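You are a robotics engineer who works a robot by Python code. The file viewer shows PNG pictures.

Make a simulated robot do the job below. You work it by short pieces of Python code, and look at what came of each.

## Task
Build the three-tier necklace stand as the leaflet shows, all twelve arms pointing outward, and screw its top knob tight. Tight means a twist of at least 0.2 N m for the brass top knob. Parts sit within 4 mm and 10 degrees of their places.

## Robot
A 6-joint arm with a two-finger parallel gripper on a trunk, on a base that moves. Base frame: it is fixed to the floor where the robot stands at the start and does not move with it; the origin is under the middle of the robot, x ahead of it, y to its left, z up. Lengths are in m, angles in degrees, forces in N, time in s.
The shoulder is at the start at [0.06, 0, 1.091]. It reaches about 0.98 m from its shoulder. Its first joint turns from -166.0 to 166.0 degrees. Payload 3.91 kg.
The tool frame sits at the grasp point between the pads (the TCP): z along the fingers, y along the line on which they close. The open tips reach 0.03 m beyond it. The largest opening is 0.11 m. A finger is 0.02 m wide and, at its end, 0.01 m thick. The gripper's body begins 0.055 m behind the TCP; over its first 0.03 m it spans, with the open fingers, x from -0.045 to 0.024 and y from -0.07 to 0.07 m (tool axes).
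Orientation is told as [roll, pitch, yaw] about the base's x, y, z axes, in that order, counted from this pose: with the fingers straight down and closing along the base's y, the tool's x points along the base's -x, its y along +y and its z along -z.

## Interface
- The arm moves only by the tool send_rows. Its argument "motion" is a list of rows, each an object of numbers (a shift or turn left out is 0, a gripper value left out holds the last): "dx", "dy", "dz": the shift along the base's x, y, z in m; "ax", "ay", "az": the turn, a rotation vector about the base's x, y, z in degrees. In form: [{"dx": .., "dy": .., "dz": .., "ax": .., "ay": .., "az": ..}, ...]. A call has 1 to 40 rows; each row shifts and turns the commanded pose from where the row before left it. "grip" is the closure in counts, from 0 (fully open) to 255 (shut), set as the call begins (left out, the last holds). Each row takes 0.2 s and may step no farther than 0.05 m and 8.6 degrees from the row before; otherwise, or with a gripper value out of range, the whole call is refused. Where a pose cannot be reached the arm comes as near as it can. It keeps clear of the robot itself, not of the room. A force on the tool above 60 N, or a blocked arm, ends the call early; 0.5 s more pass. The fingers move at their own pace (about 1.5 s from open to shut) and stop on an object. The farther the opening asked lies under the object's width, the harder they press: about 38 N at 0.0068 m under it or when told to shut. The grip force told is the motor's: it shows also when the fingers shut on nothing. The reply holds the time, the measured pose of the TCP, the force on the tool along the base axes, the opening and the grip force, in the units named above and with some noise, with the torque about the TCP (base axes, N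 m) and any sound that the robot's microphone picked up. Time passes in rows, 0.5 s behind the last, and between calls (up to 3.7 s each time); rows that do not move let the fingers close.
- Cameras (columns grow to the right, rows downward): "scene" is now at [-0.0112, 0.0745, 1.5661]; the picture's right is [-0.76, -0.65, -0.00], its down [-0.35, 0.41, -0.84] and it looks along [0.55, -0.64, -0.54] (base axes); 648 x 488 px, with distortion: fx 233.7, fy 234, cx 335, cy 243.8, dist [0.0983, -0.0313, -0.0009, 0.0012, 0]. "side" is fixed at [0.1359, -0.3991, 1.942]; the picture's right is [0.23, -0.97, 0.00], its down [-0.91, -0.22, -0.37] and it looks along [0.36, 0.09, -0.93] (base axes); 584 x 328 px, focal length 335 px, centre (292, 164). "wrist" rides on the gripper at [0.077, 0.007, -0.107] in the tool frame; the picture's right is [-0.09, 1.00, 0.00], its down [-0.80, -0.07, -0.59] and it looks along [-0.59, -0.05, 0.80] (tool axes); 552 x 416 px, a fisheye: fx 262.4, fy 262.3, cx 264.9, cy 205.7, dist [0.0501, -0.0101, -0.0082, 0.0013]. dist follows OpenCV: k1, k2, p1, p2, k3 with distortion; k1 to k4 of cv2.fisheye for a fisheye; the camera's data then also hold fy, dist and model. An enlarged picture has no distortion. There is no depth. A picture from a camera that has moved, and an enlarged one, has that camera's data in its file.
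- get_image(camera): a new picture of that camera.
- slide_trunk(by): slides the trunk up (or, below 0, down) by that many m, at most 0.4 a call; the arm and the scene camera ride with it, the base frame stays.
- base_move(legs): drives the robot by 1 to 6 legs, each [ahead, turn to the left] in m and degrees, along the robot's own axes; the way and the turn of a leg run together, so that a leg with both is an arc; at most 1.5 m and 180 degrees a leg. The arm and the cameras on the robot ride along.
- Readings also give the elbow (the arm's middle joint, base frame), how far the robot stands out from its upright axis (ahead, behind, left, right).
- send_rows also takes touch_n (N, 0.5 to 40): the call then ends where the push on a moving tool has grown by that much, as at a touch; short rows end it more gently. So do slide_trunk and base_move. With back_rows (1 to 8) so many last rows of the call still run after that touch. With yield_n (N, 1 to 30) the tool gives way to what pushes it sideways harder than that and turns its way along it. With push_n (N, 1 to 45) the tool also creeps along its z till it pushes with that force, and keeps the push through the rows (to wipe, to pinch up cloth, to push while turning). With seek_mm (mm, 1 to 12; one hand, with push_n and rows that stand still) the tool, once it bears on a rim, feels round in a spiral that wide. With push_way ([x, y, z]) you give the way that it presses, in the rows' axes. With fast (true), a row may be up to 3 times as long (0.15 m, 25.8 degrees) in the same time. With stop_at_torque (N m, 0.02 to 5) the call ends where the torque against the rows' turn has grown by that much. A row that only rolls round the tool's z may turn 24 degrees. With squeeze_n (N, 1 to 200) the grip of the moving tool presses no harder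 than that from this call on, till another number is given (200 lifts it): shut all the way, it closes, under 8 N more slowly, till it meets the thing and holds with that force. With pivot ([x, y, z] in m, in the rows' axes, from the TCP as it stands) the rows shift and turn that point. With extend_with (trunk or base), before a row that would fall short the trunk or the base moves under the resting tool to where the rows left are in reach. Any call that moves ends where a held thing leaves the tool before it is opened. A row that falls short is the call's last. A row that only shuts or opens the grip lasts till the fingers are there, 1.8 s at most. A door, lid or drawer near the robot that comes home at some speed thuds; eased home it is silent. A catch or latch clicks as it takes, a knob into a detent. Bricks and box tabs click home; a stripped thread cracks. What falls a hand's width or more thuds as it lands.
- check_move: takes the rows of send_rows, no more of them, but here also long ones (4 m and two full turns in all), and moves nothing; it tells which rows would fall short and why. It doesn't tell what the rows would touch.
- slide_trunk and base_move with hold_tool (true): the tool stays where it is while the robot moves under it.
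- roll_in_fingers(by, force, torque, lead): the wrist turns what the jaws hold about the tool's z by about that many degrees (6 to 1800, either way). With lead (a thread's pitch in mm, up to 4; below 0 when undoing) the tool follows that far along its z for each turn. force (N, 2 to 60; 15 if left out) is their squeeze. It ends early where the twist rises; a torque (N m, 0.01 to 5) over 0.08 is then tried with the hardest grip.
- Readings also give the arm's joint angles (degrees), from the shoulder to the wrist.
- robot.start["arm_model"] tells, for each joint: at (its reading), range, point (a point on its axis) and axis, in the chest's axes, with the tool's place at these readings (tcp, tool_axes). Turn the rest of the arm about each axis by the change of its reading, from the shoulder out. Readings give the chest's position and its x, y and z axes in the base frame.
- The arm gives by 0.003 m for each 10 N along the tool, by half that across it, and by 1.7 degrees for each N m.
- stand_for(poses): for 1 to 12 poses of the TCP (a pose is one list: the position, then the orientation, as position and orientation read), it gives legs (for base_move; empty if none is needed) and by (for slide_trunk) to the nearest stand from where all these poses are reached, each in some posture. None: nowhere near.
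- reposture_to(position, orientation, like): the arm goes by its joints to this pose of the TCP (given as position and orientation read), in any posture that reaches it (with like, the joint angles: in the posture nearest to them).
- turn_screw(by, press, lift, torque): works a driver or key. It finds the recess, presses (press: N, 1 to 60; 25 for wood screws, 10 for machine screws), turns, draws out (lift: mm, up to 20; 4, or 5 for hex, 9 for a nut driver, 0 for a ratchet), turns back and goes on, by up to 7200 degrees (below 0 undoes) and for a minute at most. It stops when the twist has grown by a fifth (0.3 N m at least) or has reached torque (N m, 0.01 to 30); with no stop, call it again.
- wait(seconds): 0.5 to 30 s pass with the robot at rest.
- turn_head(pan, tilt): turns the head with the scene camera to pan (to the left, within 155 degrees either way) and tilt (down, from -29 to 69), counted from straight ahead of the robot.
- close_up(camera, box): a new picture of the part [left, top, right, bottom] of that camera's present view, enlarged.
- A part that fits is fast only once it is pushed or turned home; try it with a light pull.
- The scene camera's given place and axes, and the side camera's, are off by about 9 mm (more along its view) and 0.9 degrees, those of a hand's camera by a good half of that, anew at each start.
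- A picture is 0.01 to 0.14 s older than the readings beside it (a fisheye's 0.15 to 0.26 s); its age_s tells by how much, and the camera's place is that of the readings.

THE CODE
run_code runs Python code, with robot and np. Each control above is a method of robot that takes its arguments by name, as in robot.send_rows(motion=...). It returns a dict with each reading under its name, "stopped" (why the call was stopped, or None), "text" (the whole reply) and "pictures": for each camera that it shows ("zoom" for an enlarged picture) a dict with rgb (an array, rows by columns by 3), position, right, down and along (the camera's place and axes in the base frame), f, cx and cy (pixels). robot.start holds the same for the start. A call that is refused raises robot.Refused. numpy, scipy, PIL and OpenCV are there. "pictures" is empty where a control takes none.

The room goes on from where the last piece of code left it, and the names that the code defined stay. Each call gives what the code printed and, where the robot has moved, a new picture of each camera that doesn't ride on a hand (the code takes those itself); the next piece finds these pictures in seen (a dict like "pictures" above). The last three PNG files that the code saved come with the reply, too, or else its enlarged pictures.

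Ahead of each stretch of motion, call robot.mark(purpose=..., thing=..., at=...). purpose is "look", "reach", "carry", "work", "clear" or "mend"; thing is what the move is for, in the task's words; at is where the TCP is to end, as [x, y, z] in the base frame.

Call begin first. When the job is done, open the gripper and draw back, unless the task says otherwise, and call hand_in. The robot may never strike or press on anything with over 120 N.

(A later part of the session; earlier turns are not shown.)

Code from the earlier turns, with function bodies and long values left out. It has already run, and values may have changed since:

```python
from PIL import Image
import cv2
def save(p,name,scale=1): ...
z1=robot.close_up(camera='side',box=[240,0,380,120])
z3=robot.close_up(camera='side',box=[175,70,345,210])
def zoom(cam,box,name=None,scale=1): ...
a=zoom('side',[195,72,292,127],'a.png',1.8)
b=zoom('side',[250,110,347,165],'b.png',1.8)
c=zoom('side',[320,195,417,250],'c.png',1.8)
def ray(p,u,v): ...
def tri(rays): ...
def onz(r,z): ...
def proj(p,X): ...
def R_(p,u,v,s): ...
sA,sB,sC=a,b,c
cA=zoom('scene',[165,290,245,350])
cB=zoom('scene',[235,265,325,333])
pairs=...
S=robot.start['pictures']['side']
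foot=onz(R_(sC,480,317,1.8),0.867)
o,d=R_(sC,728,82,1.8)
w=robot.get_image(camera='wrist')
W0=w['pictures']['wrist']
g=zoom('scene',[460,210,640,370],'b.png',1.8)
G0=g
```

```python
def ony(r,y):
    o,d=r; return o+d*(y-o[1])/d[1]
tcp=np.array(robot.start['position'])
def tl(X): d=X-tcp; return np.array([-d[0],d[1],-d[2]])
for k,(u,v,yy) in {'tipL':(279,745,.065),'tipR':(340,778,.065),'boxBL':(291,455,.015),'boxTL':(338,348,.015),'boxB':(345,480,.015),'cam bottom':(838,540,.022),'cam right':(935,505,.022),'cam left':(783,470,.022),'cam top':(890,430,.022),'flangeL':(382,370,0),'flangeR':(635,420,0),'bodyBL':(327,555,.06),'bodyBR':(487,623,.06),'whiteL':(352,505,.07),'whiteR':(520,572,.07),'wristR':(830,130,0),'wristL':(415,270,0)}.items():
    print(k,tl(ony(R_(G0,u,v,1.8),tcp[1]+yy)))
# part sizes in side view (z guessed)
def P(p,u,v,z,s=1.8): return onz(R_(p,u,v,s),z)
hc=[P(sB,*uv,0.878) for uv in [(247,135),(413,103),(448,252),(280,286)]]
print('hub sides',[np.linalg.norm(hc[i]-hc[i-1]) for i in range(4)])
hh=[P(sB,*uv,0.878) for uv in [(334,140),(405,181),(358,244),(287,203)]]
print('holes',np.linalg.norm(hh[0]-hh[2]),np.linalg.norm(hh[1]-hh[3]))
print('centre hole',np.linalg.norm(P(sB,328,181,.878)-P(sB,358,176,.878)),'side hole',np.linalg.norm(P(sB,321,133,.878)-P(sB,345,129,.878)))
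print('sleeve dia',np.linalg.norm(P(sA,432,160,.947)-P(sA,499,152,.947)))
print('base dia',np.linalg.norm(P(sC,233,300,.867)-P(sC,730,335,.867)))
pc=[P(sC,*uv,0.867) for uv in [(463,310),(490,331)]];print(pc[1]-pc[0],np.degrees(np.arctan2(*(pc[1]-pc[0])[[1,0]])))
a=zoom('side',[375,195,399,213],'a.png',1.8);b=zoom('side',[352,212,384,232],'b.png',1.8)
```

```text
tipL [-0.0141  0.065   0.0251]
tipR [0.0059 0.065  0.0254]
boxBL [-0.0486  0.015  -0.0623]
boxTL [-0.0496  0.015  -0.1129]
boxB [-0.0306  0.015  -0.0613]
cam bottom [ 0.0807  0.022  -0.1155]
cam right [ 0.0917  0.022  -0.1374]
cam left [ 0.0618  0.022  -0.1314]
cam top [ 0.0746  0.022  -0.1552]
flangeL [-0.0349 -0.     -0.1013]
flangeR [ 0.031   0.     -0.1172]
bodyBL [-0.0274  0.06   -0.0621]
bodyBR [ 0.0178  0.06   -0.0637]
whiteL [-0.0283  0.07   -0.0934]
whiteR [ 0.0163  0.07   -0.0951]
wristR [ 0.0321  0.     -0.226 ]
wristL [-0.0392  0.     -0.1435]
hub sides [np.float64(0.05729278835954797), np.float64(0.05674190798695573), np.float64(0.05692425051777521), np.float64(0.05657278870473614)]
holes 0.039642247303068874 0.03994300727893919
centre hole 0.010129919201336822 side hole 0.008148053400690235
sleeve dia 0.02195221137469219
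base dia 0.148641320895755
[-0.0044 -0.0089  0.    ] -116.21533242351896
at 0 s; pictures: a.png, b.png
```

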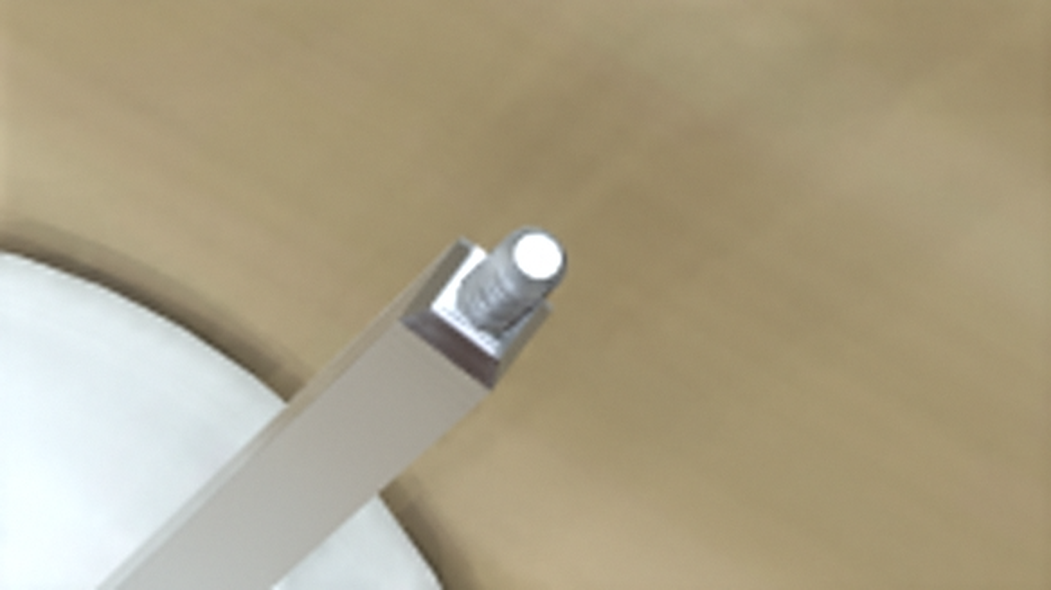

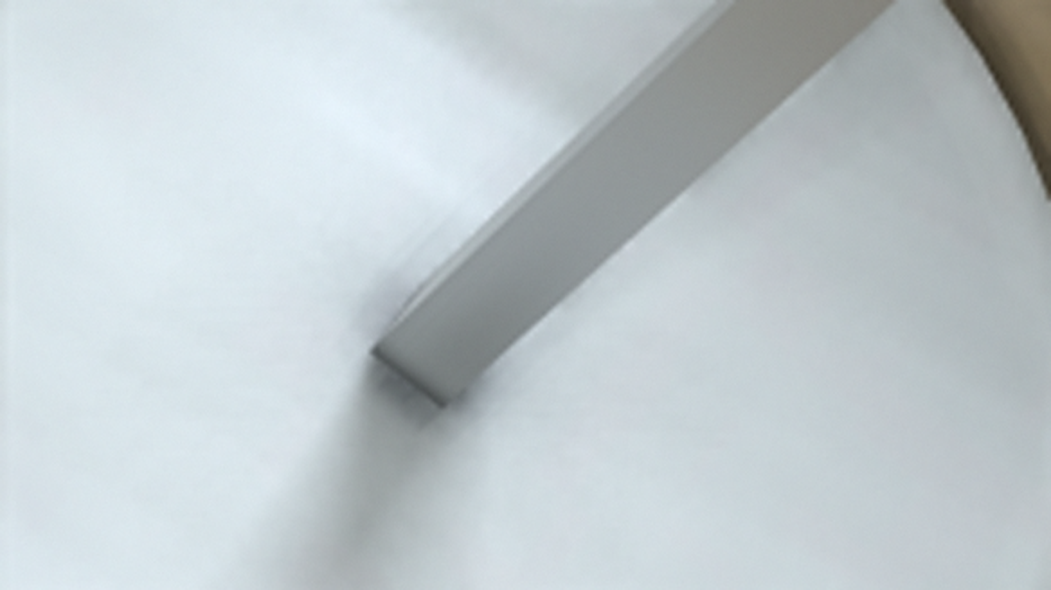

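```python
from scipy.spatial.transform import Rotation as Rot, Slerp
from scipy.optimize import least_squares
AM=robot.start['arm_model']
R0=np.diag([-1.,1,-1])
JI=[0,1,3,4,5,6]
def fk(q):
    R=np.eye(3);t=np.zeros(3)
    for k,i in enumerate(JI):
        Ri=Rot.from_rotvec(np.array(AM['axis'][i])/np.linalg.norm(AM['axis'][i])*np.radians(q[k]-AM['at'][i])).as_matrix();p=np.array(AM['point'][i])
        t=t+R@(p-Ri@p);R=R@Ri
    return R@np.array(AM['tcp'])+t,R@R0
def Rz(a): return Rot.from_euler('z',a,degrees=True).as_matrix()
def Ry(a): return Rot.from_euler('y',a,degrees=True).as_matrix()
def Rtool(yaw,tilt=0): return Rz(yaw)@Ry(-tilt)@R0   # tilt>0: fingers point forward (along yaw), camera beneath
def ik(p,R,chest,q0):
    cp,cy=chest
    pl=Rz(-cy)@(np.array(p)-cp);Rl=Rz(-cy)@R
    def f(q):
        a,b=fk(q);return np.r_[(a-pl)*5,Rot.from_matrix(b@Rl.T).as_rotvec()]
    r=least_squares(f,q0,method='lm');return r.x,np.linalg.norm(r.fun)
def ik0(p,R,chest):
    cp,cy=chest
    wc=Rz(-cy)@(np.array(p)-R[:,2]*0.205-cp)
    j1=-np.degrees(np.arctan2(wc[1],wc[0]-.06));xl=Rz(-cy)@R[:,0];yaw=np.degrees(np.arctan2(-xl[1],-xl[0]))
    j7=(-(yaw+j1)+180)%360-180
    return ik(p,R,chest,[j1,25,85,0,65,j7])
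print(Rtool(0,45))
for dz in [0,-0.1,-0.2]:
  for ch in [(np.array([0.114,-0.053,1.09+dz]),-50)]:
    print('dz',dz)
    st=np.array([0.397,-0.576])
    for nm,p,R in [('sleeve pick',[.735,-.06,.94],Rtool(-18,45)),('sleeve pick2',[.735,-.06,.94],Rtool(10,45)),('sleeve top',[*st,1.23],Rtool(-25,45)),('sleeve seat',[*st,.95],Rtool(-25,45)),
       ('hubA',[.66,-.01,.89],Rtool(-18,30)),('hubC',[.64,-.35,.89],Rtool(-18,30)),('hub top',[.37,-.56,1.17],Rtool(-25,30)),('hub seat',[.37,-.56,.98],Rtool(-25,30)),('pink1',[.81,-.03,.89],Rtool(72,0))]+\
       [('teal%d'%y,[*(st-0.08*Rz(y)[:2,0]),1.0],Rtool(y,10)) for y in (-25,65,155,-115)]+[('hi%d'%y,[*(st-0.08*Rz(y)[:2,0]),1.2],Rtool(y,0)) for y in (-25,65,155,-115)]:
        q,e=ik0(p,R,ch);print('  %-12s'%nm,np.round(q),round(e,4))
for uv in [(107,235),(197,259),(200,270),(185,326)]:
    print([onz(ray(S,*uv),z) for z in (0.85,0.93)])
```

```text
[[-0.7071  0.      0.7071]
 [ 0.      1.      0.    ]
 [-0.7071  0.     -0.7071]]
dz 0
  sleeve pick  [-61.  34. 120.  54. -25. -30.] 0.0
  sleeve pick2 [-52.  33. 122. -17. -21.  10.] 0.0
  sleeve top   [ 25.   5. 108.  49.  46. -78.] 0.0
  sleeve seat  [  25.   31.  124.  282.  -33. -324.] 0.0
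  hubA         [ -66.   34.  124.  256.   17. -225.] 0.0
  hubC         [-21.  36. 121. -43.  -8.  33.] 0.0
  hub top      [ 23.   7. 110.  31.  46. -67.] 0.0
  hub seat     [  23.   24.  122.   60.   26. -102.] 0.0
  pink1        [-56.  54.  74.  -0.  52. -66.] 0.0
  teal-25      [ 22.  20. 118.  13.  36. -57.] 0.0
  teal65       [  21.   40.   84.    8.   64. -140.] 0.0
  teal155      [  6.  42.  79.  -6.  67. 151.] 0.0
  teal-115     [  2.  23. 113. -14.  40.  74.] 0.0
  hi-25        [ 19.  11.  96.  -0.  73. -44.] 0.0
  hi65         [  19.   27.   72.   -0.   81. -134.] 0.0
  hi155        [  8.  29.  69.   0.  82. 147.] 0.0
  hi-115       [ 5. 13. 93.  0. 74. 60.] 0.0
dz -0.1
  sleeve pick  [-61.  22. 118. -94.  20. 116.] 0.0
  sleeve pick2 [ -52.   21.  120. -224.    8.  218.] 0.0
  sleeve top   [ 25.   3.  95.  40.  57. -65.] 0.0
  sleeve seat  [  25.   19.  121.   80.   33. -118.] 0.0
  hubA         [-66.  22. 123. -60.  19.  89.] 0.0
  hubC         [-21.  24. 119.  38.   9. -47.] 0.0
  hub top      [ 23.   4.  98.  26.  60. -58.] 0.0
  hub seat     [ 23.  14. 117.  40.  35. -79.] 0.0
  pink1        [-56.  47.  72.  -0.  62. -66.] 0.0
  teal-25      [ 22.  12. 111.   9.  50. -53.] 0.0
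  teal65       [  21.   34.   77.    7.   76. -139.] 0.0
  teal155      [  6.  37.  73.  -5.  79. 150.] 0.0
  teal-115     [  2.  15. 107. -11.  54.  69.] 0.0
  hi-25        [ 19.  10.  82.  -0.  88. -44.] 0.0
  hi65         [  19.   29.   54.   -0.   97. -134.] 0.0
  hi155        [  8.  31.  50.   0.  99. 147.] 0.0
  hi-115       [ 5. 12. 79.  0. 89. 60.] 0.0
dz -0.2
  sleeve pick  [-61.  13. 112. -58.  24.  77.] 0.0
  sleeve pick2 [-52.  12. 114.  33.  11. -38.] 0.0
  sleeve top   [ 25.   5.  77.  35.  69. -54.] 0.0
  sleeve seat  [ 25.  10. 115.  60.  39. -93.] 0.0
  hubA         [-66.  12. 118. -35.  30.  62.] 0.0
  hubC         [-21.  14. 114.  15.  23. -24.] 0.0
  hub top      [ 23.   5.  82.  23.  74. -51.] 0.0
  hub seat     [ 23.   7. 109.  30.  48. -66.] 0.0
  pink1        [-56.  42.  64.  -0.  74. -66.] 0.0
  teal-25      [ 22.   7. 101.   8.  65. -50.] 0.0
  teal65       [  21.   32.   66.    7.   90. -137.] 0.0
  teal155      [  6.  35.  60.  -5.  93. 149.] 0.0
  teal-115     [  2.  10.  97. -10.  68.  66.] 0.0
  hi-25        [ 19.  13.  61.  -0. 105. -44.] 0.0
  hi65         [  19.   43.   11.   -0.  124. -134.] 0.032
  hi155        [  8.  44.  11.   0. 123. 147.] 0.0693
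  hi-115       [  5.  16.  58.   0. 106.  60.] 0.0
[array([0.1732, 0.2252, 0.85  ]), array([0.1705, 0.1794, 0.93  ])]
[array([ 0.17  , -0.0829,  0.85  ]), array([ 0.1675, -0.1061,  0.93  ])]
[array([ 0.1408, -0.1031,  0.85  ]), array([ 0.1404, -0.1248,  0.93  ])]
[array([-0.019 , -0.1123,  0.85  ]), array([-0.0077, -0.1333,  0.93  ])]
at 0 s; pictures: none, as the robot has not moved
```

```python
for i in range(4):
    w=robot.get_image(camera='wrist');p=w['pictures']['wrist']
    print([k for k in w if k!='pictures'],w.get('position'),w.get('orientation'),p['position'],p['right'],p['down'],p['along'])
z=robot.close_up(camera='wrist',box=[130,140,222,210]);print(z['text'],{k:v for k,v in z['pictures']['zoom'].items() if k!='rgb'})
FL0=z['pictures']['zoom'];save(FL0,'a.png',2)
FR0=zoom('wrist',[330,140,422,210],'b.png',2);print({k:v for k,v in FR0.items() if k!='rgb'})
print(w['text'])
```

```text
['stopped', 'text', 'taken'] None None [-0.1386 -0.4158  1.2599] [0.0902 0.9959 0.0004] [ 0.8    -0.0727  0.5956] [ 0.5933 -0.0534 -0.8033]
['stopped', 'text', 'taken'] None None [-0.1386 -0.4158  1.2599] [0.0902 0.9959 0.0004] [ 0.8    -0.0727  0.5956] [ 0.5933 -0.0534 -0.8033]
['stopped', 'text', 'taken'] None None [-0.1386 -0.4158  1.2599] [0.0902 0.9959 0.0004] [ 0.8    -0.0727  0.5956] [ 0.5933 -0.0534 -0.8033]
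['stopped', 'text', 'taken'] None None [-0.1386 -0.4158  1.2599] [0.0902 0.9959 0.0004] [ 0.8    -0.0727  0.5956] [ 0.5933 -0.0534 -0.8033]
5.21 times; it has an f, cx and cy of its own {'position': array([-0.1386, -0.4158,  1.2599]), 'right': array([0.0902, 0.9959, 0.0004]), 'down': array([ 0.8   , -0.0727,  0.5956]), 'along': array([ 0.5933, -0.0534, -0.8033]), 'f': 1367.9, 'cx': 777.0, 'cy': 452.9, 'age_s': 0.25}
{'position': array([-0.1386, -0.4158,  1.2599]), 'right': array([0.0902, 0.9959, 0.0004]), 'down': array([ 0.8   , -0.0727,  0.5956]), 'along': array([ 0.5933, -0.0534, -0.8033]), 'f': 1282.7, 'cx': -324.4, 'cy': 447.4, 'age_s': 0.25}
taken
at 0 s; pictures: a.png, b.png
```

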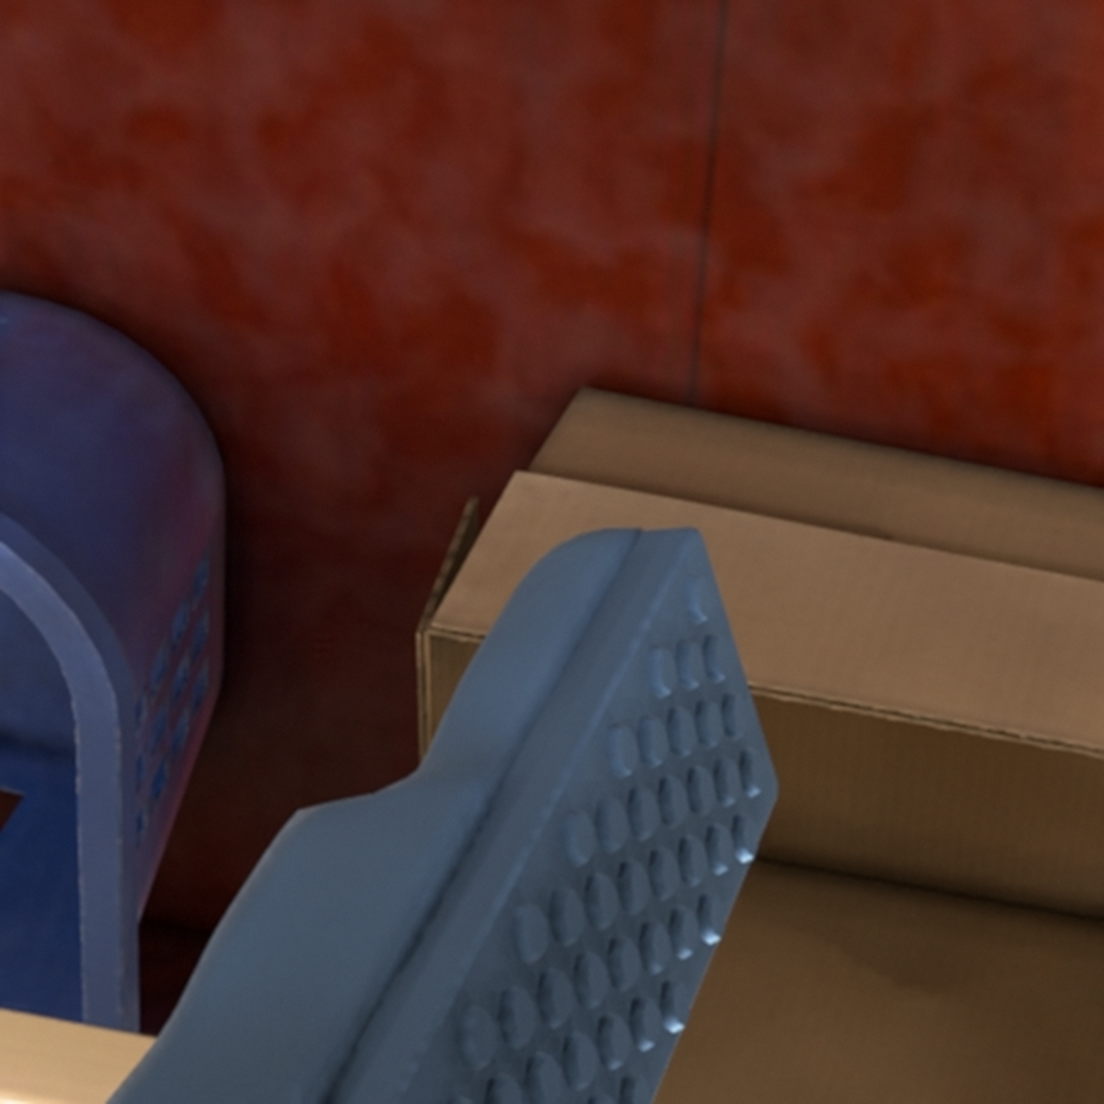

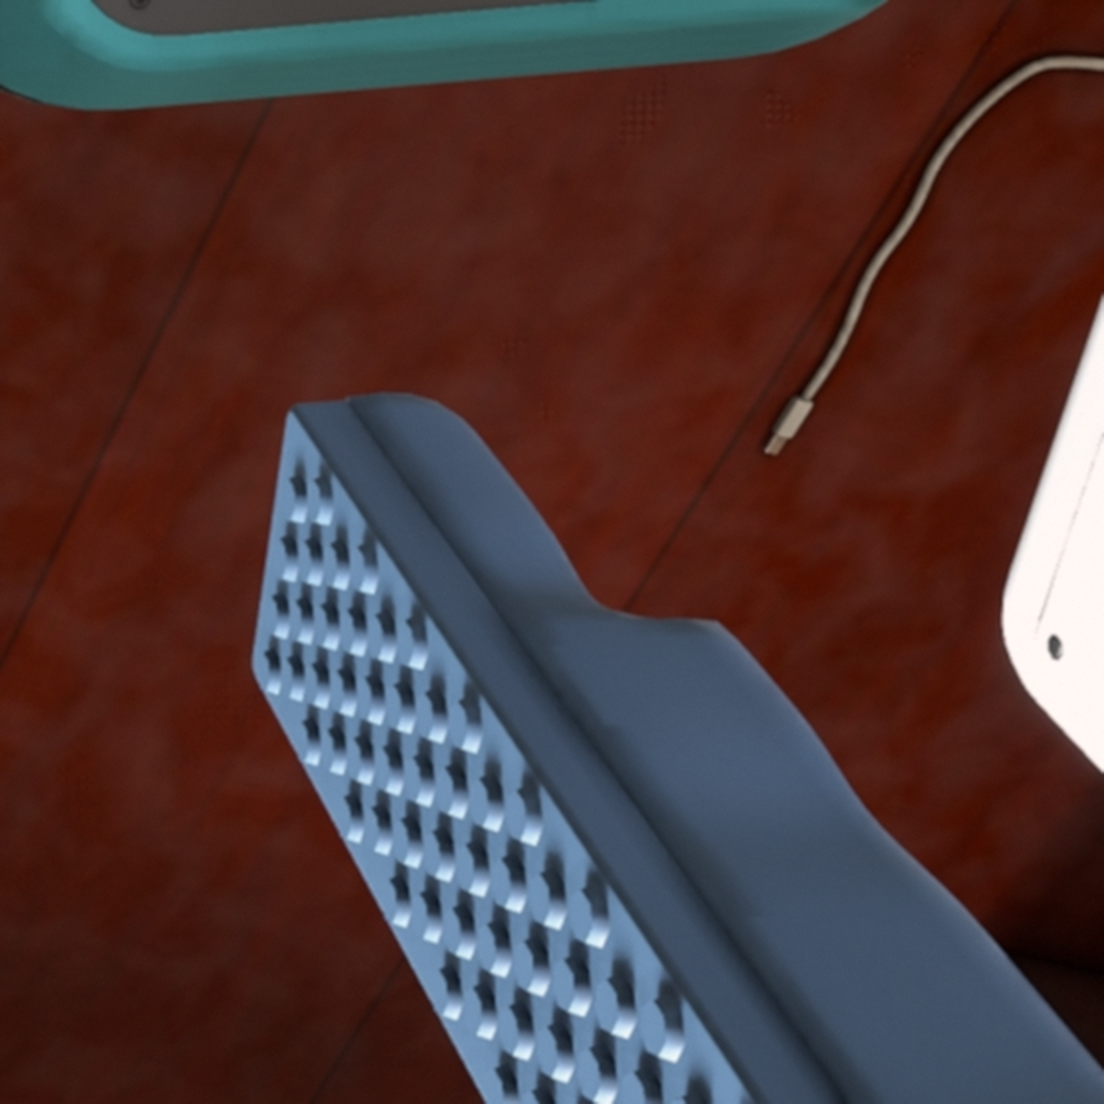

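```python
tcp=np.array([-0.0622,-0.4217,1.1525])
for p,uvs,yy in ((FL0,[(697,529),(777,797)],-.055),(FR0,[(291,410),(252,665)],.055)):
    for uv in uvs: print(tl(ony(R_(p,*uv,2),tcp[1]+yy)))
SC0=[zoom('scene',[165,290,245,350]),zoom('scene',[235,265,325,333])]
robot.mark(purpose='reach',thing='long sleeve',at=[-0.0622,-0.4217,1.1525])
r=robot.base_move(legs=[[0.13,-50]],hold_tool=True);print(r['text'])
if not r['stopped']:
    r=robot.slide_trunk(by=-0.14,hold_tool=True);print(r['text'])
```

```text
[-0.0015 -0.055   0.0443]
[-0.0214 -0.055   0.0436]
[0.0046 0.055  0.031 ]
[-0.0133  0.055   0.0316]
t: 7.8
position: [-0.0562, -0.4243, 1.1532]
orientation: [0.0, 0.1, 0.7]
ft_force: [0.4, -0.3, 0.4]
torque: [0.03, -0.01, -0.01]
opening: 0.1099
gripper_force: 0.1
joint angles: [73.6, -0.9, 0.0, 117.8, -0.1, 63.2, -123.0]
elbow: [0.1305, -0.1323, 1.4916]
trunk travel left (down, up): [-0.516, 0.094]
robot x, y, heading: [0.1088, -0.0588, -48.9]
stands out: [0.26, 0.26, 0.263, 0.443]
chest position: [0.1072, -0.059, 1.091]
chest axes: [[0.6595, -0.7517, -0.0002], [0.7517, 0.6595, -0.0001], [0.0002, -0.0001, 1.0]]
head pan, tilt: [-49.1, 32.8]
t: 10.5
position: [-0.0564, -0.4237, 1.1534]
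orientation: [0.0, 0.0, 0.7]
ft_force: [-0.2, 0.1, 0.0]
torque: [0.01, 0.01, 0.0]
opening: 0.1099
gripper_force: 0.2
joint angles: [73.6, -4.4, 0.0, 99.4, -0.1, 85.1, -123.0]
elbow: [0.1433, -0.1103, 1.3507]
trunk travel left (down, up): [-0.376, 0.234]
robot x, y, heading: [0.1088, -0.0588, -48.9]
stands out: [0.26, 0.26, 0.263, 0.443]
chest position: [0.1071, -0.0597, 0.9511]
chest axes: [[0.6594, -0.7518, 0.0], [0.7518, 0.6594, 0.0], [0.0, 0.0, 1.0]]
head pan, tilt: [-49.1, 32.8]
at 11 s; pictures: scene, side, 027_zoom.png, 028_zoom.png
```

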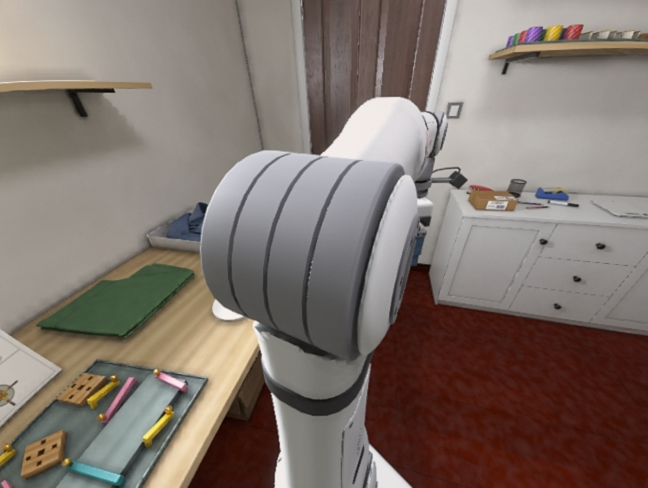

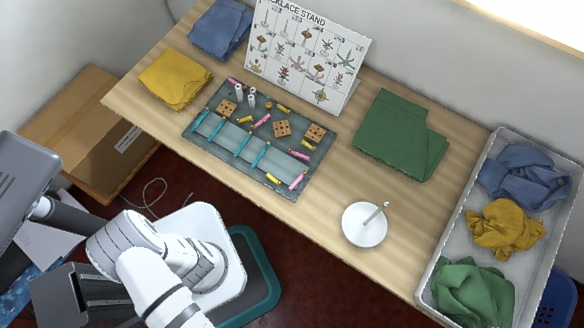

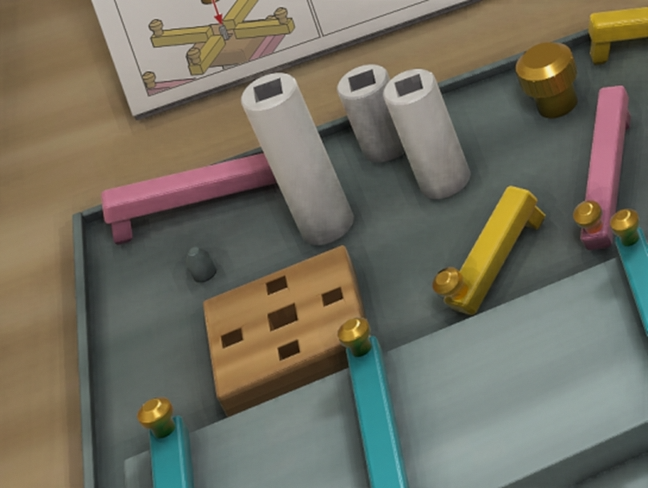

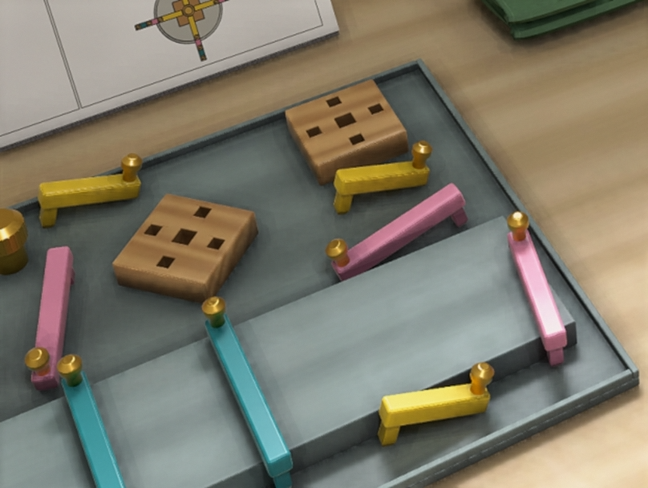

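```python
def Rx(a): return Rot.from_euler('x',a,degrees=True).as_matrix()
def Rtool(yaw,tilt=0,roll=0): return Rz(yaw)@Ry(-tilt)@Rx(roll)@R0
def angs(R,near=0):
    y,p,r=Rot.from_matrix(R@R0).as_euler('ZYX',degrees=True)
    y=near+(y-near+180)%360-180
    return np.array([y,-p,r])
def camR(p):
    U,_,Vt=np.linalg.svd(np.stack([p['right'],p['down'],p['along']],1));return U@Vt
RCN=R0.T@camR(W0); PCN=np.array([0.0766,0.0065,-0.1073])   # nominal mount
def pose_of(p):
    R=camR(p)@RCN.T; return np.array(p['position'])-R@PCN,R
ST={'yaw':0.}
LOG=[]
def now():
    p=robot.get_image(camera='wrist')['pictures']['wrist'];t,R=pose_of(p);a=angs(R,ST['yaw']);ST['yaw']=a[0];return np.r_[t,a]
def path(w0,wps,v=0.045,w=8.0,rnd=0.04,vend=0.25):
    W=[np.array(w0,float)]+[np.r_[x,np.zeros(6-len(x))].astype(float) for x in wps]
    def L(a,b): return max(np.linalg.norm(a[:3]-b[:3]),np.linalg.norm(a[3:]-b[3:])*v/w)
    pts=[W[0]]
    for i in range(1,len(W)-1):
        a,b,c=W[i-1],W[i],W[i+1]
        rr=rnd[i-1] if np.ndim(rnd) else rnd
        ra=min(rr/max(L(a,b),1e-9),.5);rc=min(rr/max(L(b,c),1e-9),.5)
        p0=b+(a-b)*ra;p1=b+(c-b)*rc
        for s in np.linspace(0,1,9): pts.append((1-s)**2*p0+2*s*(1-s)*b+s*s*p1)
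    pts.append(W[-1]);pts=np.array(pts)
    s=np.r_[0,np.cumsum([L(pts[i],pts[i+1])+1e-9 for i in range(len(pts)-1)])]
    for n in range(1,200):
        k=np.arange(n)
        prof=np.minimum(1,np.minimum(0.3+0.3*k,vend+0.22*(n-1-k)))
        if prof.sum()*v>=s[-1]: break
    ss=np.cumsum(prof)/prof.sum()*s[-1]
    return np.array([W[0]]+[[np.interp(x,s,pts[:,j]) for j in range(6)] for x in ss])
def rows_of(Pth):
    rows=[]
    for a,b in zip(Pth[:-1],Pth[1:]):
        d=b[:3]-a[:3];rv=Rot.from_matrix(Rtool(*b[3:])@Rtool(*a[3:]).T).as_rotvec(degrees=True)
        rows.append(dict(zip(['dx','dy','dz','ax','ay','az'],map(float,np.r_[d,rv]))))
    return rows
def brief(r):
    print('t',r['t'],'pos',r['position'],'ori',r['orientation'],'F',r['ft_force'],'T',r['torque'],'open',r['opening'],'gf',r['gripper_force'],'j',r['joint angles'],'stop',r['stopped'])
    std=('t:','position','orientation','ft_force','torque','opening','gripper_force','joint angles','elbow','trunk travel','robot x','stands out','chest ','head pan')
    ex=[l for l in r['text'].split('\n') if not l.startswith(std)]
    if ex: print('   >>',ex)
def grip_for(o): return int(np.clip(round(255*(1-o/0.11)),0,255))
def go(wps,opening=None,check=False,w0=None,hold=0,**kw):
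    pk={k:kw.pop(k) for k in ('v','w','rnd','vend') if k in kw}
    if w0 is None: w0=now()
    Pth=path(w0,wps,**pk);rows=rows_of(Pth)+[{'dx':0.}]*hold
    if check:
        print(len(rows),robot.check_move(motion=rows[:40])['text']);return Pth
    if opening is not None: kw['grip']=grip_for(opening)
    for i in range(0,len(rows),40):
        r=robot.send_rows(motion=rows[i:i+40],**kw)
        if r['stopped']: break
    ST['yaw']=Pth[-1][3];ST['cmd']=Pth[-1];ST['r']=r
    n=now();LOG.append((Pth[-1],n,r['position'],r['orientation']))
    brief(r);print('   at',n,'err mm/deg',np.round(np.r_[(n-Pth[-1])[:3]*1000,(n-Pth[-1])[3:]],2))
    return r
print(now())
CH=(np.array([0.1071,-0.0597,0.9511]),-48.75)
look1=[0.29,-0.50,1.19,-35,25]
print(ik0(look1[:3],Rtool(*look1[3:]),CH))
go([look1],check=True)
robot.mark(purpose='look',thing='stand and parts',at=[-0.0564,-0.4237,1.1534])
r=robot.turn_head(pan=20,tilt=42)
robot.mark(purpose='reach',thing='long sleeve',at=look1[:3])
go([look1])
V1=robot.get_image(camera='wrist')['pictures']['wrist'];save(V1,'a.png',2)
```

```text
[-0.0559 -0.4229  1.153   0.803  -0.1128  0.063 ]
(array([ 29.4263,  -7.9883, 100.2443,  17.9164,  69.9051, -46.7105]), np.float64(2.2019266934299732e-15))
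11 every row is in reach
t 14.9 pos [0.2896, -0.5011, 1.1911] ori [0.3, -25.1, -35.0] F [-0.4, -0.1, -0.8] T [-0.02, 0.02, -0.01] open 0.1099 gf 0.0 j [29.7, -7.6, 0.0, 99.7, 18.2, 70.3, -47.0] stop None
   >> ["joints allow a turn about the tool's z of: [220.0, -120.0]"]
   at [  0.2906  -0.5007   1.1905 -34.927   24.9793   0.2357] err mm/deg [ 0.62 -0.67  0.46  0.07 -0.02  0.24]
at 15 s; pictures: scene, side, a.png
```

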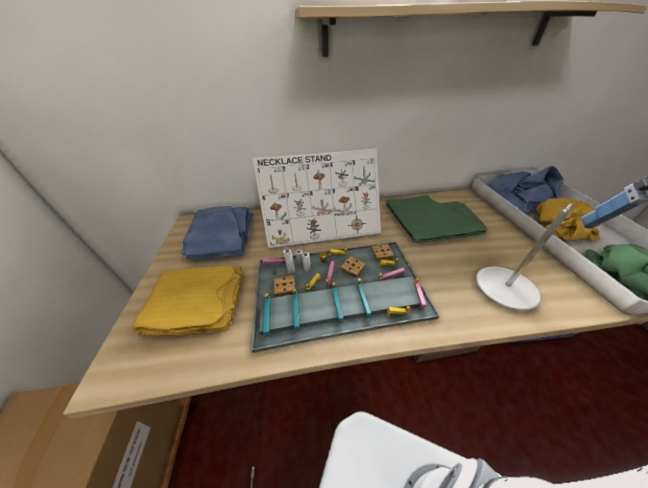

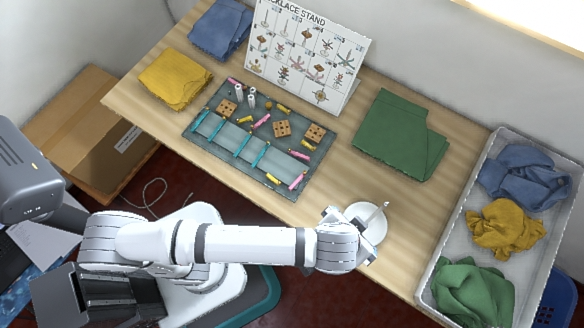

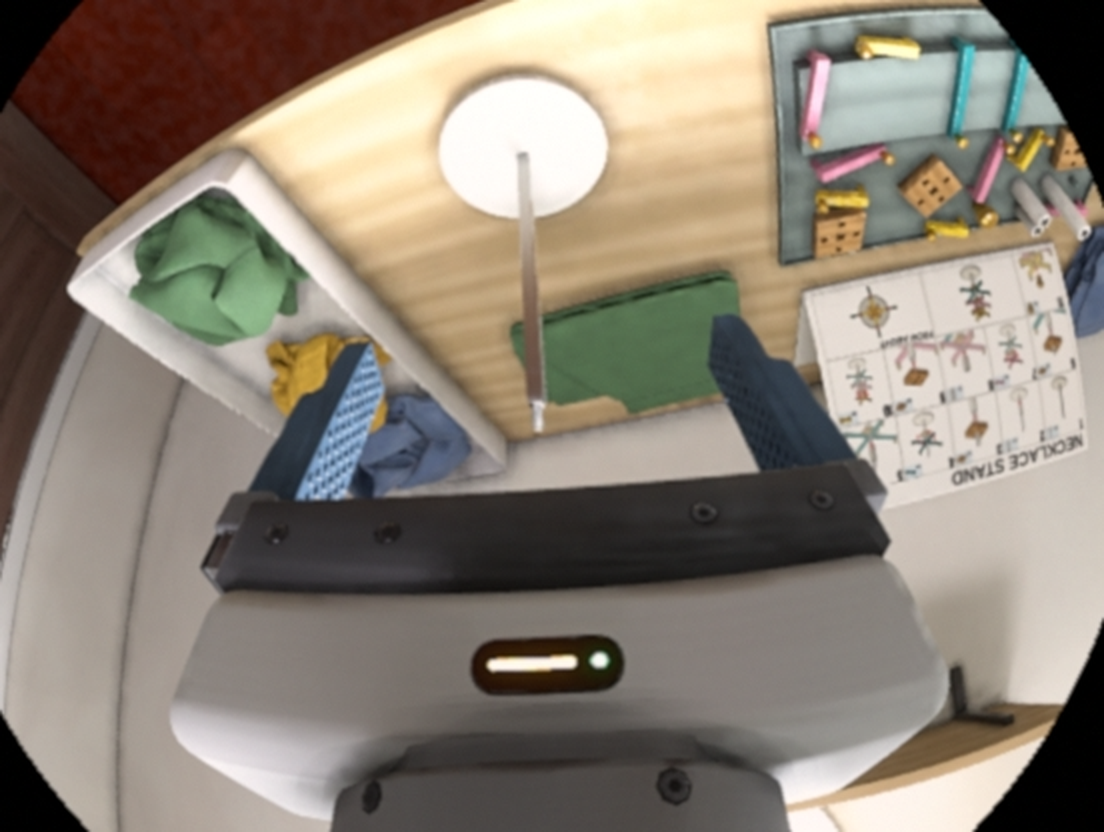

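```python
def fish(p,X):
    X=np.asarray(X,float)-p['position'];x=X@p['right'];y=X@p['down'];z=X@p['along']
    if p.get('model')=='fisheye':
        r=np.hypot(x,y);th=np.arctan2(r,z);k=p['dist'];td=th*(1+k[0]*th**2+k[1]*th**4+k[2]*th**6+k[3]*th**8)
        return np.stack([p['cx']+p['f']*td*x/r,p['cy']+p['fy']*td*y/r],-1)
    x=x/z;y=y/z
    if 'dist' in p:
        k1,k2,p1,p2,k3=p['dist'];r2=x*x+y*y;g=1+k1*r2+k2*r2**2+k3*r2**3
        x,y=x*g+2*p1*x*y+p2*(r2+2*x*x),y*g+p1*(r2+2*y*y)+2*p2*x*y
    return np.stack([p['cx']+p['f']*x,p['cy']+p.get('fy',p['f'])*y],-1)
def tiles(box,size=90,step=75,cam='wrist'):
    out=[]
    l,t,rr,b=box
    nx=max(1,int(np.ceil((rr-l-size)/step))+1);ny=max(1,int(np.ceil((b-t-size)/step))+1)
    for y in np.linspace(t,max(t,b-size),ny):
        for x in np.linspace(l,max(l,rr-size),nx):
            out.append(zoom(cam,[int(x),int(y),int(x)+size,int(y)+size]))
    return out
STN={}
STN[1]=dict(full=V1,tiles=tiles([380,0,550,255]),stand=[zoom('wrist',[215,30,310,125]),zoom('wrist',[225,110,305,190]),zoom('wrist',[235,165,305,235])])
for p in [V1]+STN[1]['tiles'][:3]+STN[1]['stand']: print(p['position'],p['along'],p['f'],p['rgb'].shape)
SC1=dict(full=robot.get_image(camera='scene')['pictures']['scene'],tiles=tiles([245,145,440,355],size=80,step=66,cam='scene'),stand=[zoom('scene',[470,250,550,315]),zoom('scene',[525,195,590,245])])
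def mont(ims,name,cols=None,h=None):
    ims=[i['rgb'] if isinstance(i,dict) else i for i in ims]
    if h: ims=[cv2.resize(i,(int(i.shape[1]*h/i.shape[0]),h),interpolation=cv2.INTER_CUBIC) for i in ims]
    cols=cols or len(ims);H=max(i.shape[0] for i in ims);Wd=max(i.shape[1] for i in ims);rows=-(-len(ims)//cols)
    M=np.zeros((rows*H,cols*Wd,3),np.uint8)
    for k,i in enumerate(ims): M[k//cols*H:k//cols*H+i.shape[0],k%cols*Wd:k%cols*Wd+i.shape[1]]=i
    Image.fromarray(M).save(name)
mont(STN[1]['stand'],'a.png');mont(STN[1]['tiles'],'b.png',cols=3,h=330);mont(SC1['stand'],'c.png')
```

```text
[ 0.2    -0.43    1.2554] [ 0.6904 -0.5432 -0.4778] 262.4 (416, 552, 3)
[ 0.2    -0.43    1.2554] [ 0.6904 -0.5432 -0.4778] 690.9 (552, 552, 3)
[ 0.2    -0.43    1.2554] [ 0.6904 -0.5432 -0.4778] 341.1 (552, 552, 3)
[ 0.2    -0.43    1.2554] [ 0.6904 -0.5432 -0.4778] 350.7 (552, 552, 3)
[ 0.2    -0.43    1.2554] [ 0.6904 -0.5432 -0.4778] 1186.4 (552, 552, 3)
[ 0.2    -0.43    1.2554] [ 0.6904 -0.5432 -0.4778] 1713.5 (552, 552, 3)
[ 0.2    -0.43    1.2554] [ 0.6904 -0.5432 -0.4778] 2041.0 (552, 552, 3)
at 15 s; pictures: a.png, b.png, c.png
```

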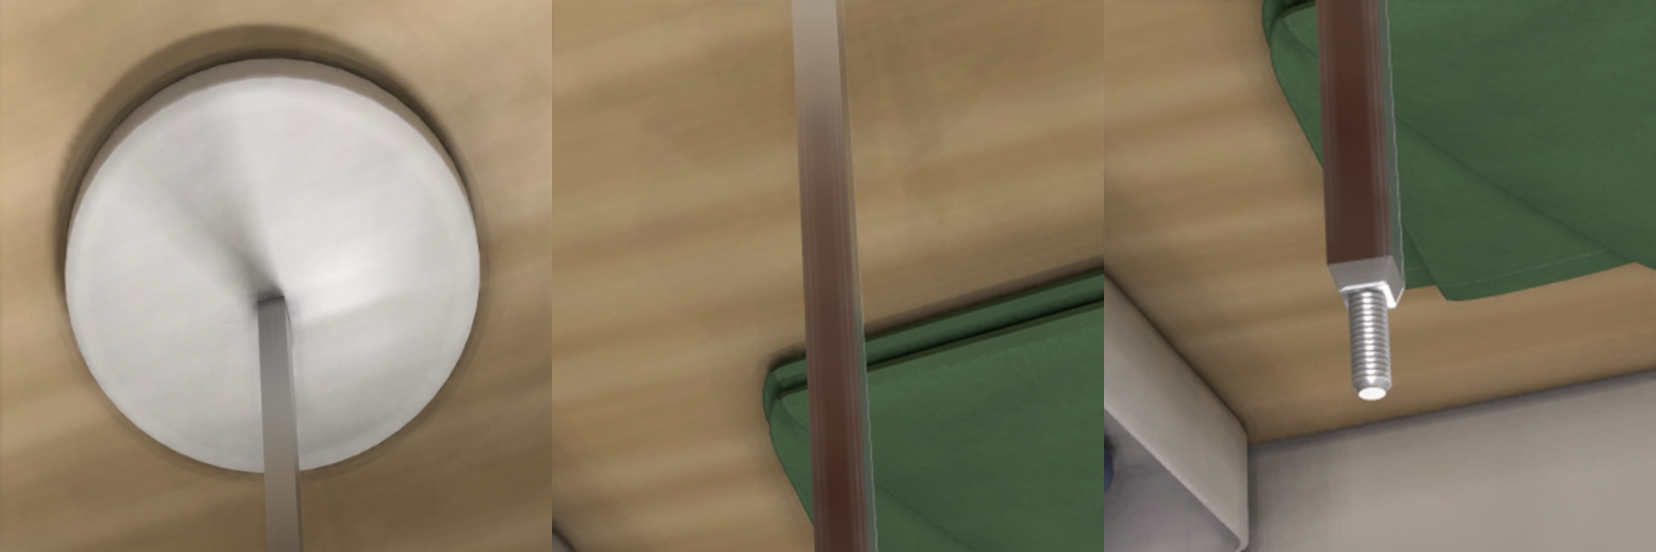

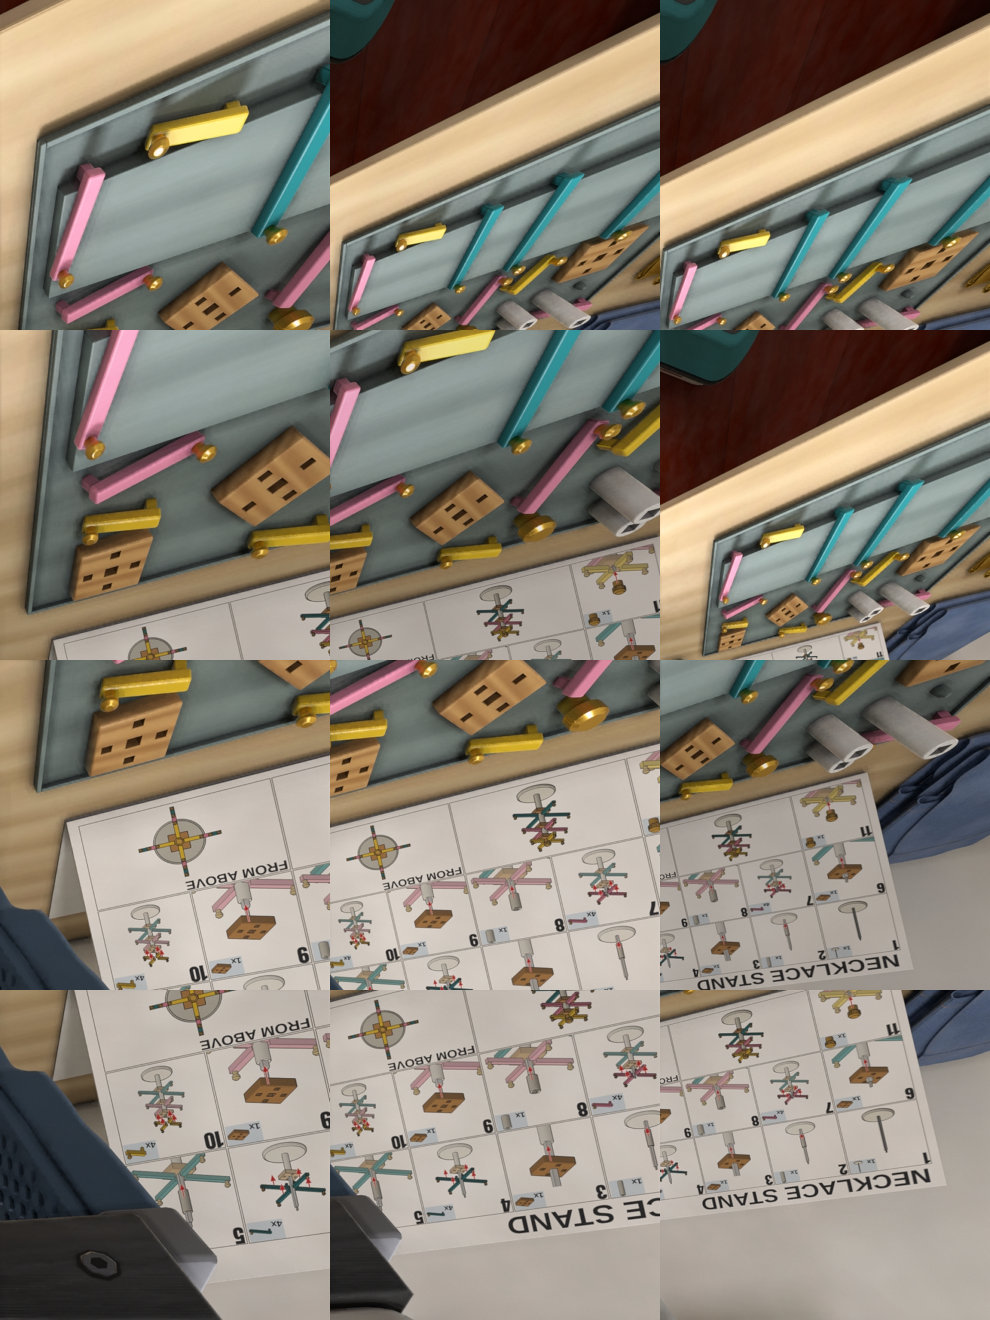

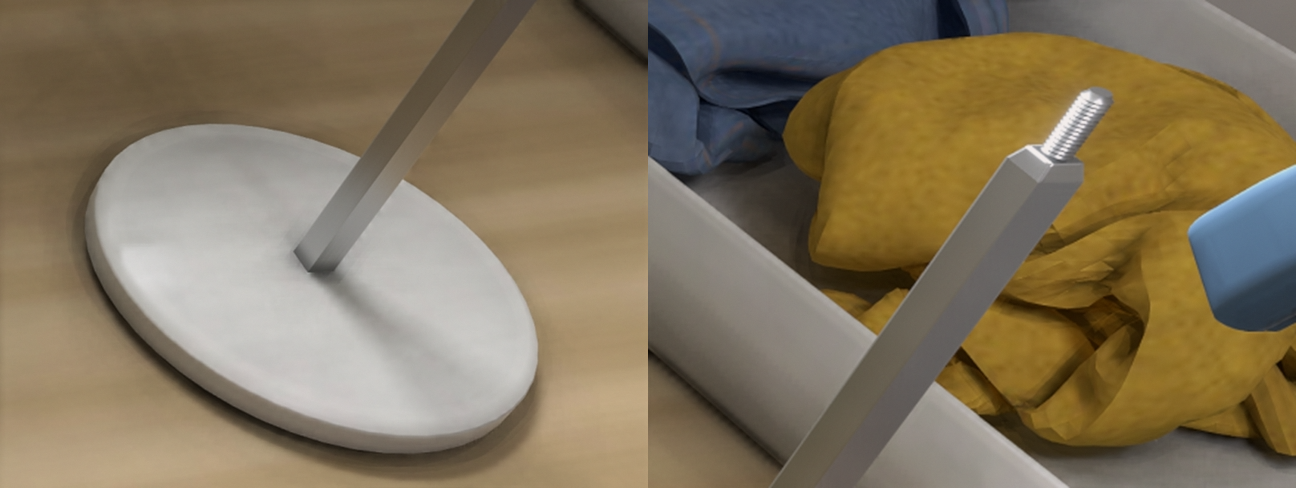

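```python
look2=[0.585,-0.17,1.07,-8,15]
print(ik0(look2[:3],Rtool(*look2[3:]),CH))
robot.mark(purpose='reach',thing='long sleeve',at=look2[:3])
go([[0.42,-0.36,1.17,-22,20],look2],rnd=0.1)
V2=robot.get_image(camera='wrist')['pictures']['wrist'];save(V2,'a.png',2)
```

```text
(array([-40.2381,  -1.4176, 110.3085,   0.1411,  56.1239,  -0.569 ]), np.float64(1.5532388794545421e-15))
t 18.2 pos [0.5832, -0.1697, 1.0694] ori [-0.3, -15.0, -8.4] F [-0.1, -0.2, 0.9] T [0.01, -0.03, 0.04] open 0.1099 gf 0.0 j [-40.3, -1.7, 0.0, 110.5, -0.3, 56.2, 0.2] stop None
   >> ["joints allow a turn about the tool's z of: [170.0, -170.0]"]
   at [ 0.583  -0.168   1.0695 -8.2777 14.9734 -0.2754] err mm/deg [-1.96  2.01 -0.53 -0.28 -0.03 -0.28]
at 18 s; pictures: scene, side, a.png
```

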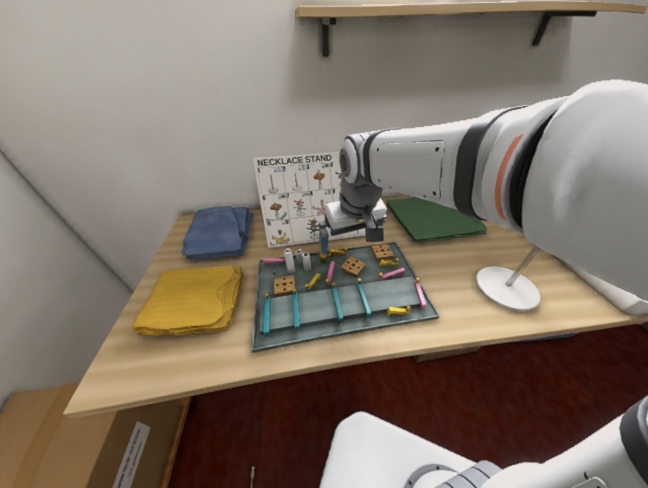

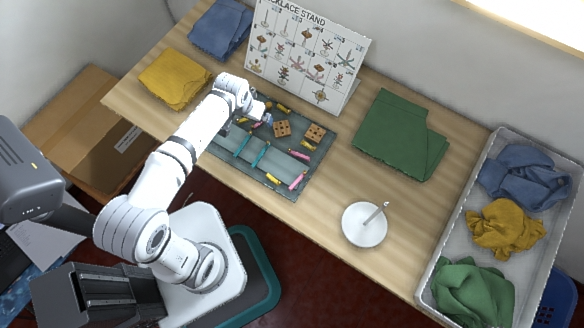

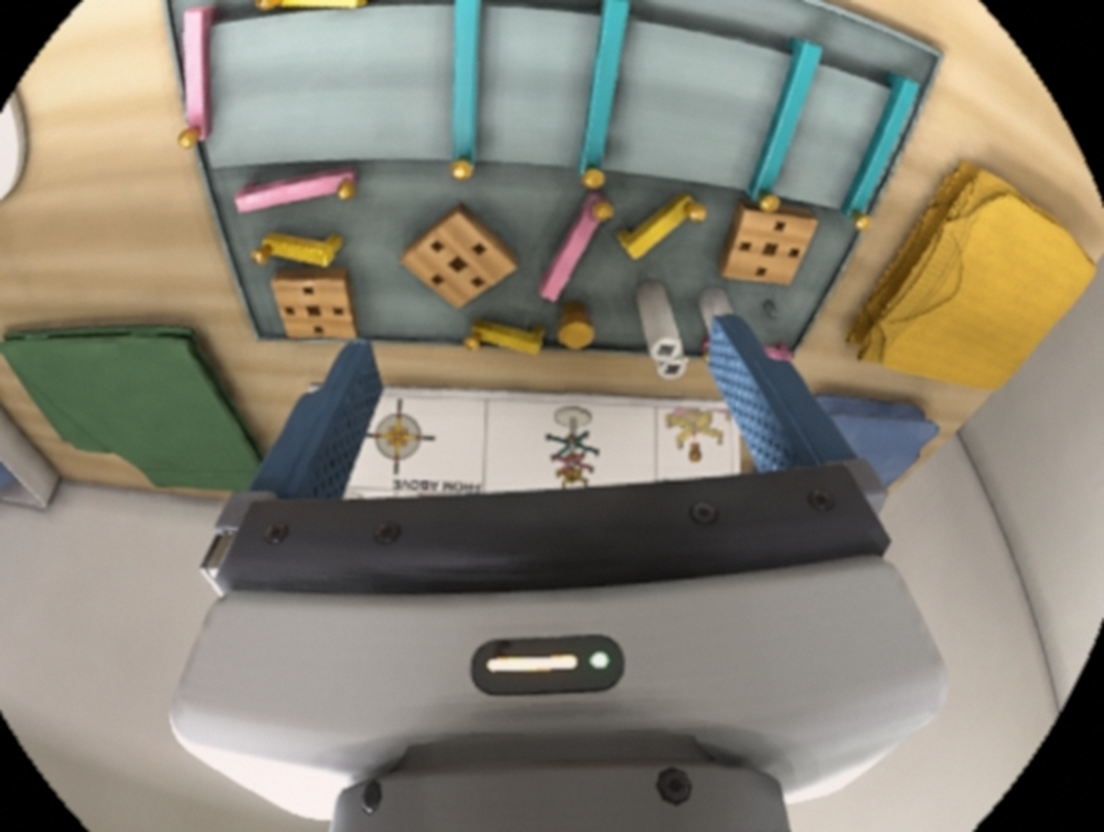

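```python
STN[2]=dict(full=V2,tiles=tiles([80,0,470,250],size=80,step=62),stand=[])
CAL={'wrist':np.zeros(6),'scene':np.zeros(6),'side':np.zeros(6)}
def mk(cam,pics,full): return dict(cam=cam,pics=pics,full=full,P=np.array(full['position']),R=camR(full))
VS={1:mk('wrist',STN[1]['tiles']+STN[1]['stand'],V1),2:mk('wrist',STN[2]['tiles'],V2),
    'sc':mk('scene',SC1['tiles']+SC1['stand'],SC1['full']),'side':mk('side',[sA,sB,sC,z1['pictures']['zoom'],z3['pictures']['zoom']],S)}
def cpose(v,cal=None):
    c=CAL[v['cam']] if cal is None else cal
    return v['P']+v['R']@c[:3], v['R']@Rot.from_rotvec(c[3:]).as_matrix()
def tocam(v,X,cal=None):
    P_,R=cpose(v,cal);return (np.asarray(X)-P_)@R
def pix(p,Xc):
    q=dict(p);q.update(position=np.zeros(3),right=np.array([1.,0,0]),down=np.array([0,1.,0]),along=np.array([0,0,1.]));return fish(q,Xc)
def sample(v,X):
    Xc=tocam(v,X);out=np.zeros(X.shape[:-1]+(3,),np.uint8)
    for p in [v['full']]+sorted(v['pics'],key=lambda p:p['f']):
        uv=pix(p,Xc).astype(np.float32);H,Wd=p['rgb'].shape[:2]
        m=(uv[...,0]>1)&(uv[...,0]<Wd-2)&(uv[...,1]>1)&(uv[...,1]<H-2)&(Xc[...,2]>0)
        if m.any(): out[m]=cv2.remap(p['rgb'],uv[...,0],uv[...,1],cv2.INTER_LINEAR)[m]
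    return out
def ortho(v,c,ex,ey,sx,sy,res):
    nx=int(round(sx/res));ny=int(round(sy/res));gx=(np.arange(nx)-(nx-1)/2)*res;gy=(np.arange(ny)-(ny-1)/2)*res
    X=np.asarray(c)+gx[None,:,None]*np.asarray(ex)+gy[:,None,None]*np.asarray(ey)
    return sample(v,X),X
def top(v,c,sx,sy,res,yaw=-18.):
    return ortho(v,c,-Rz(yaw)[:,1],-Rz(yaw)[:,0],sx,sy,res)
ims=[top(VS[k],[0.63,-0.16,0.878],0.52,0.34,0.0006)[0] for k in VS]
mont(ims,'a.png',cols=2)
```

```text
at 18 s; pictures: a.png
```

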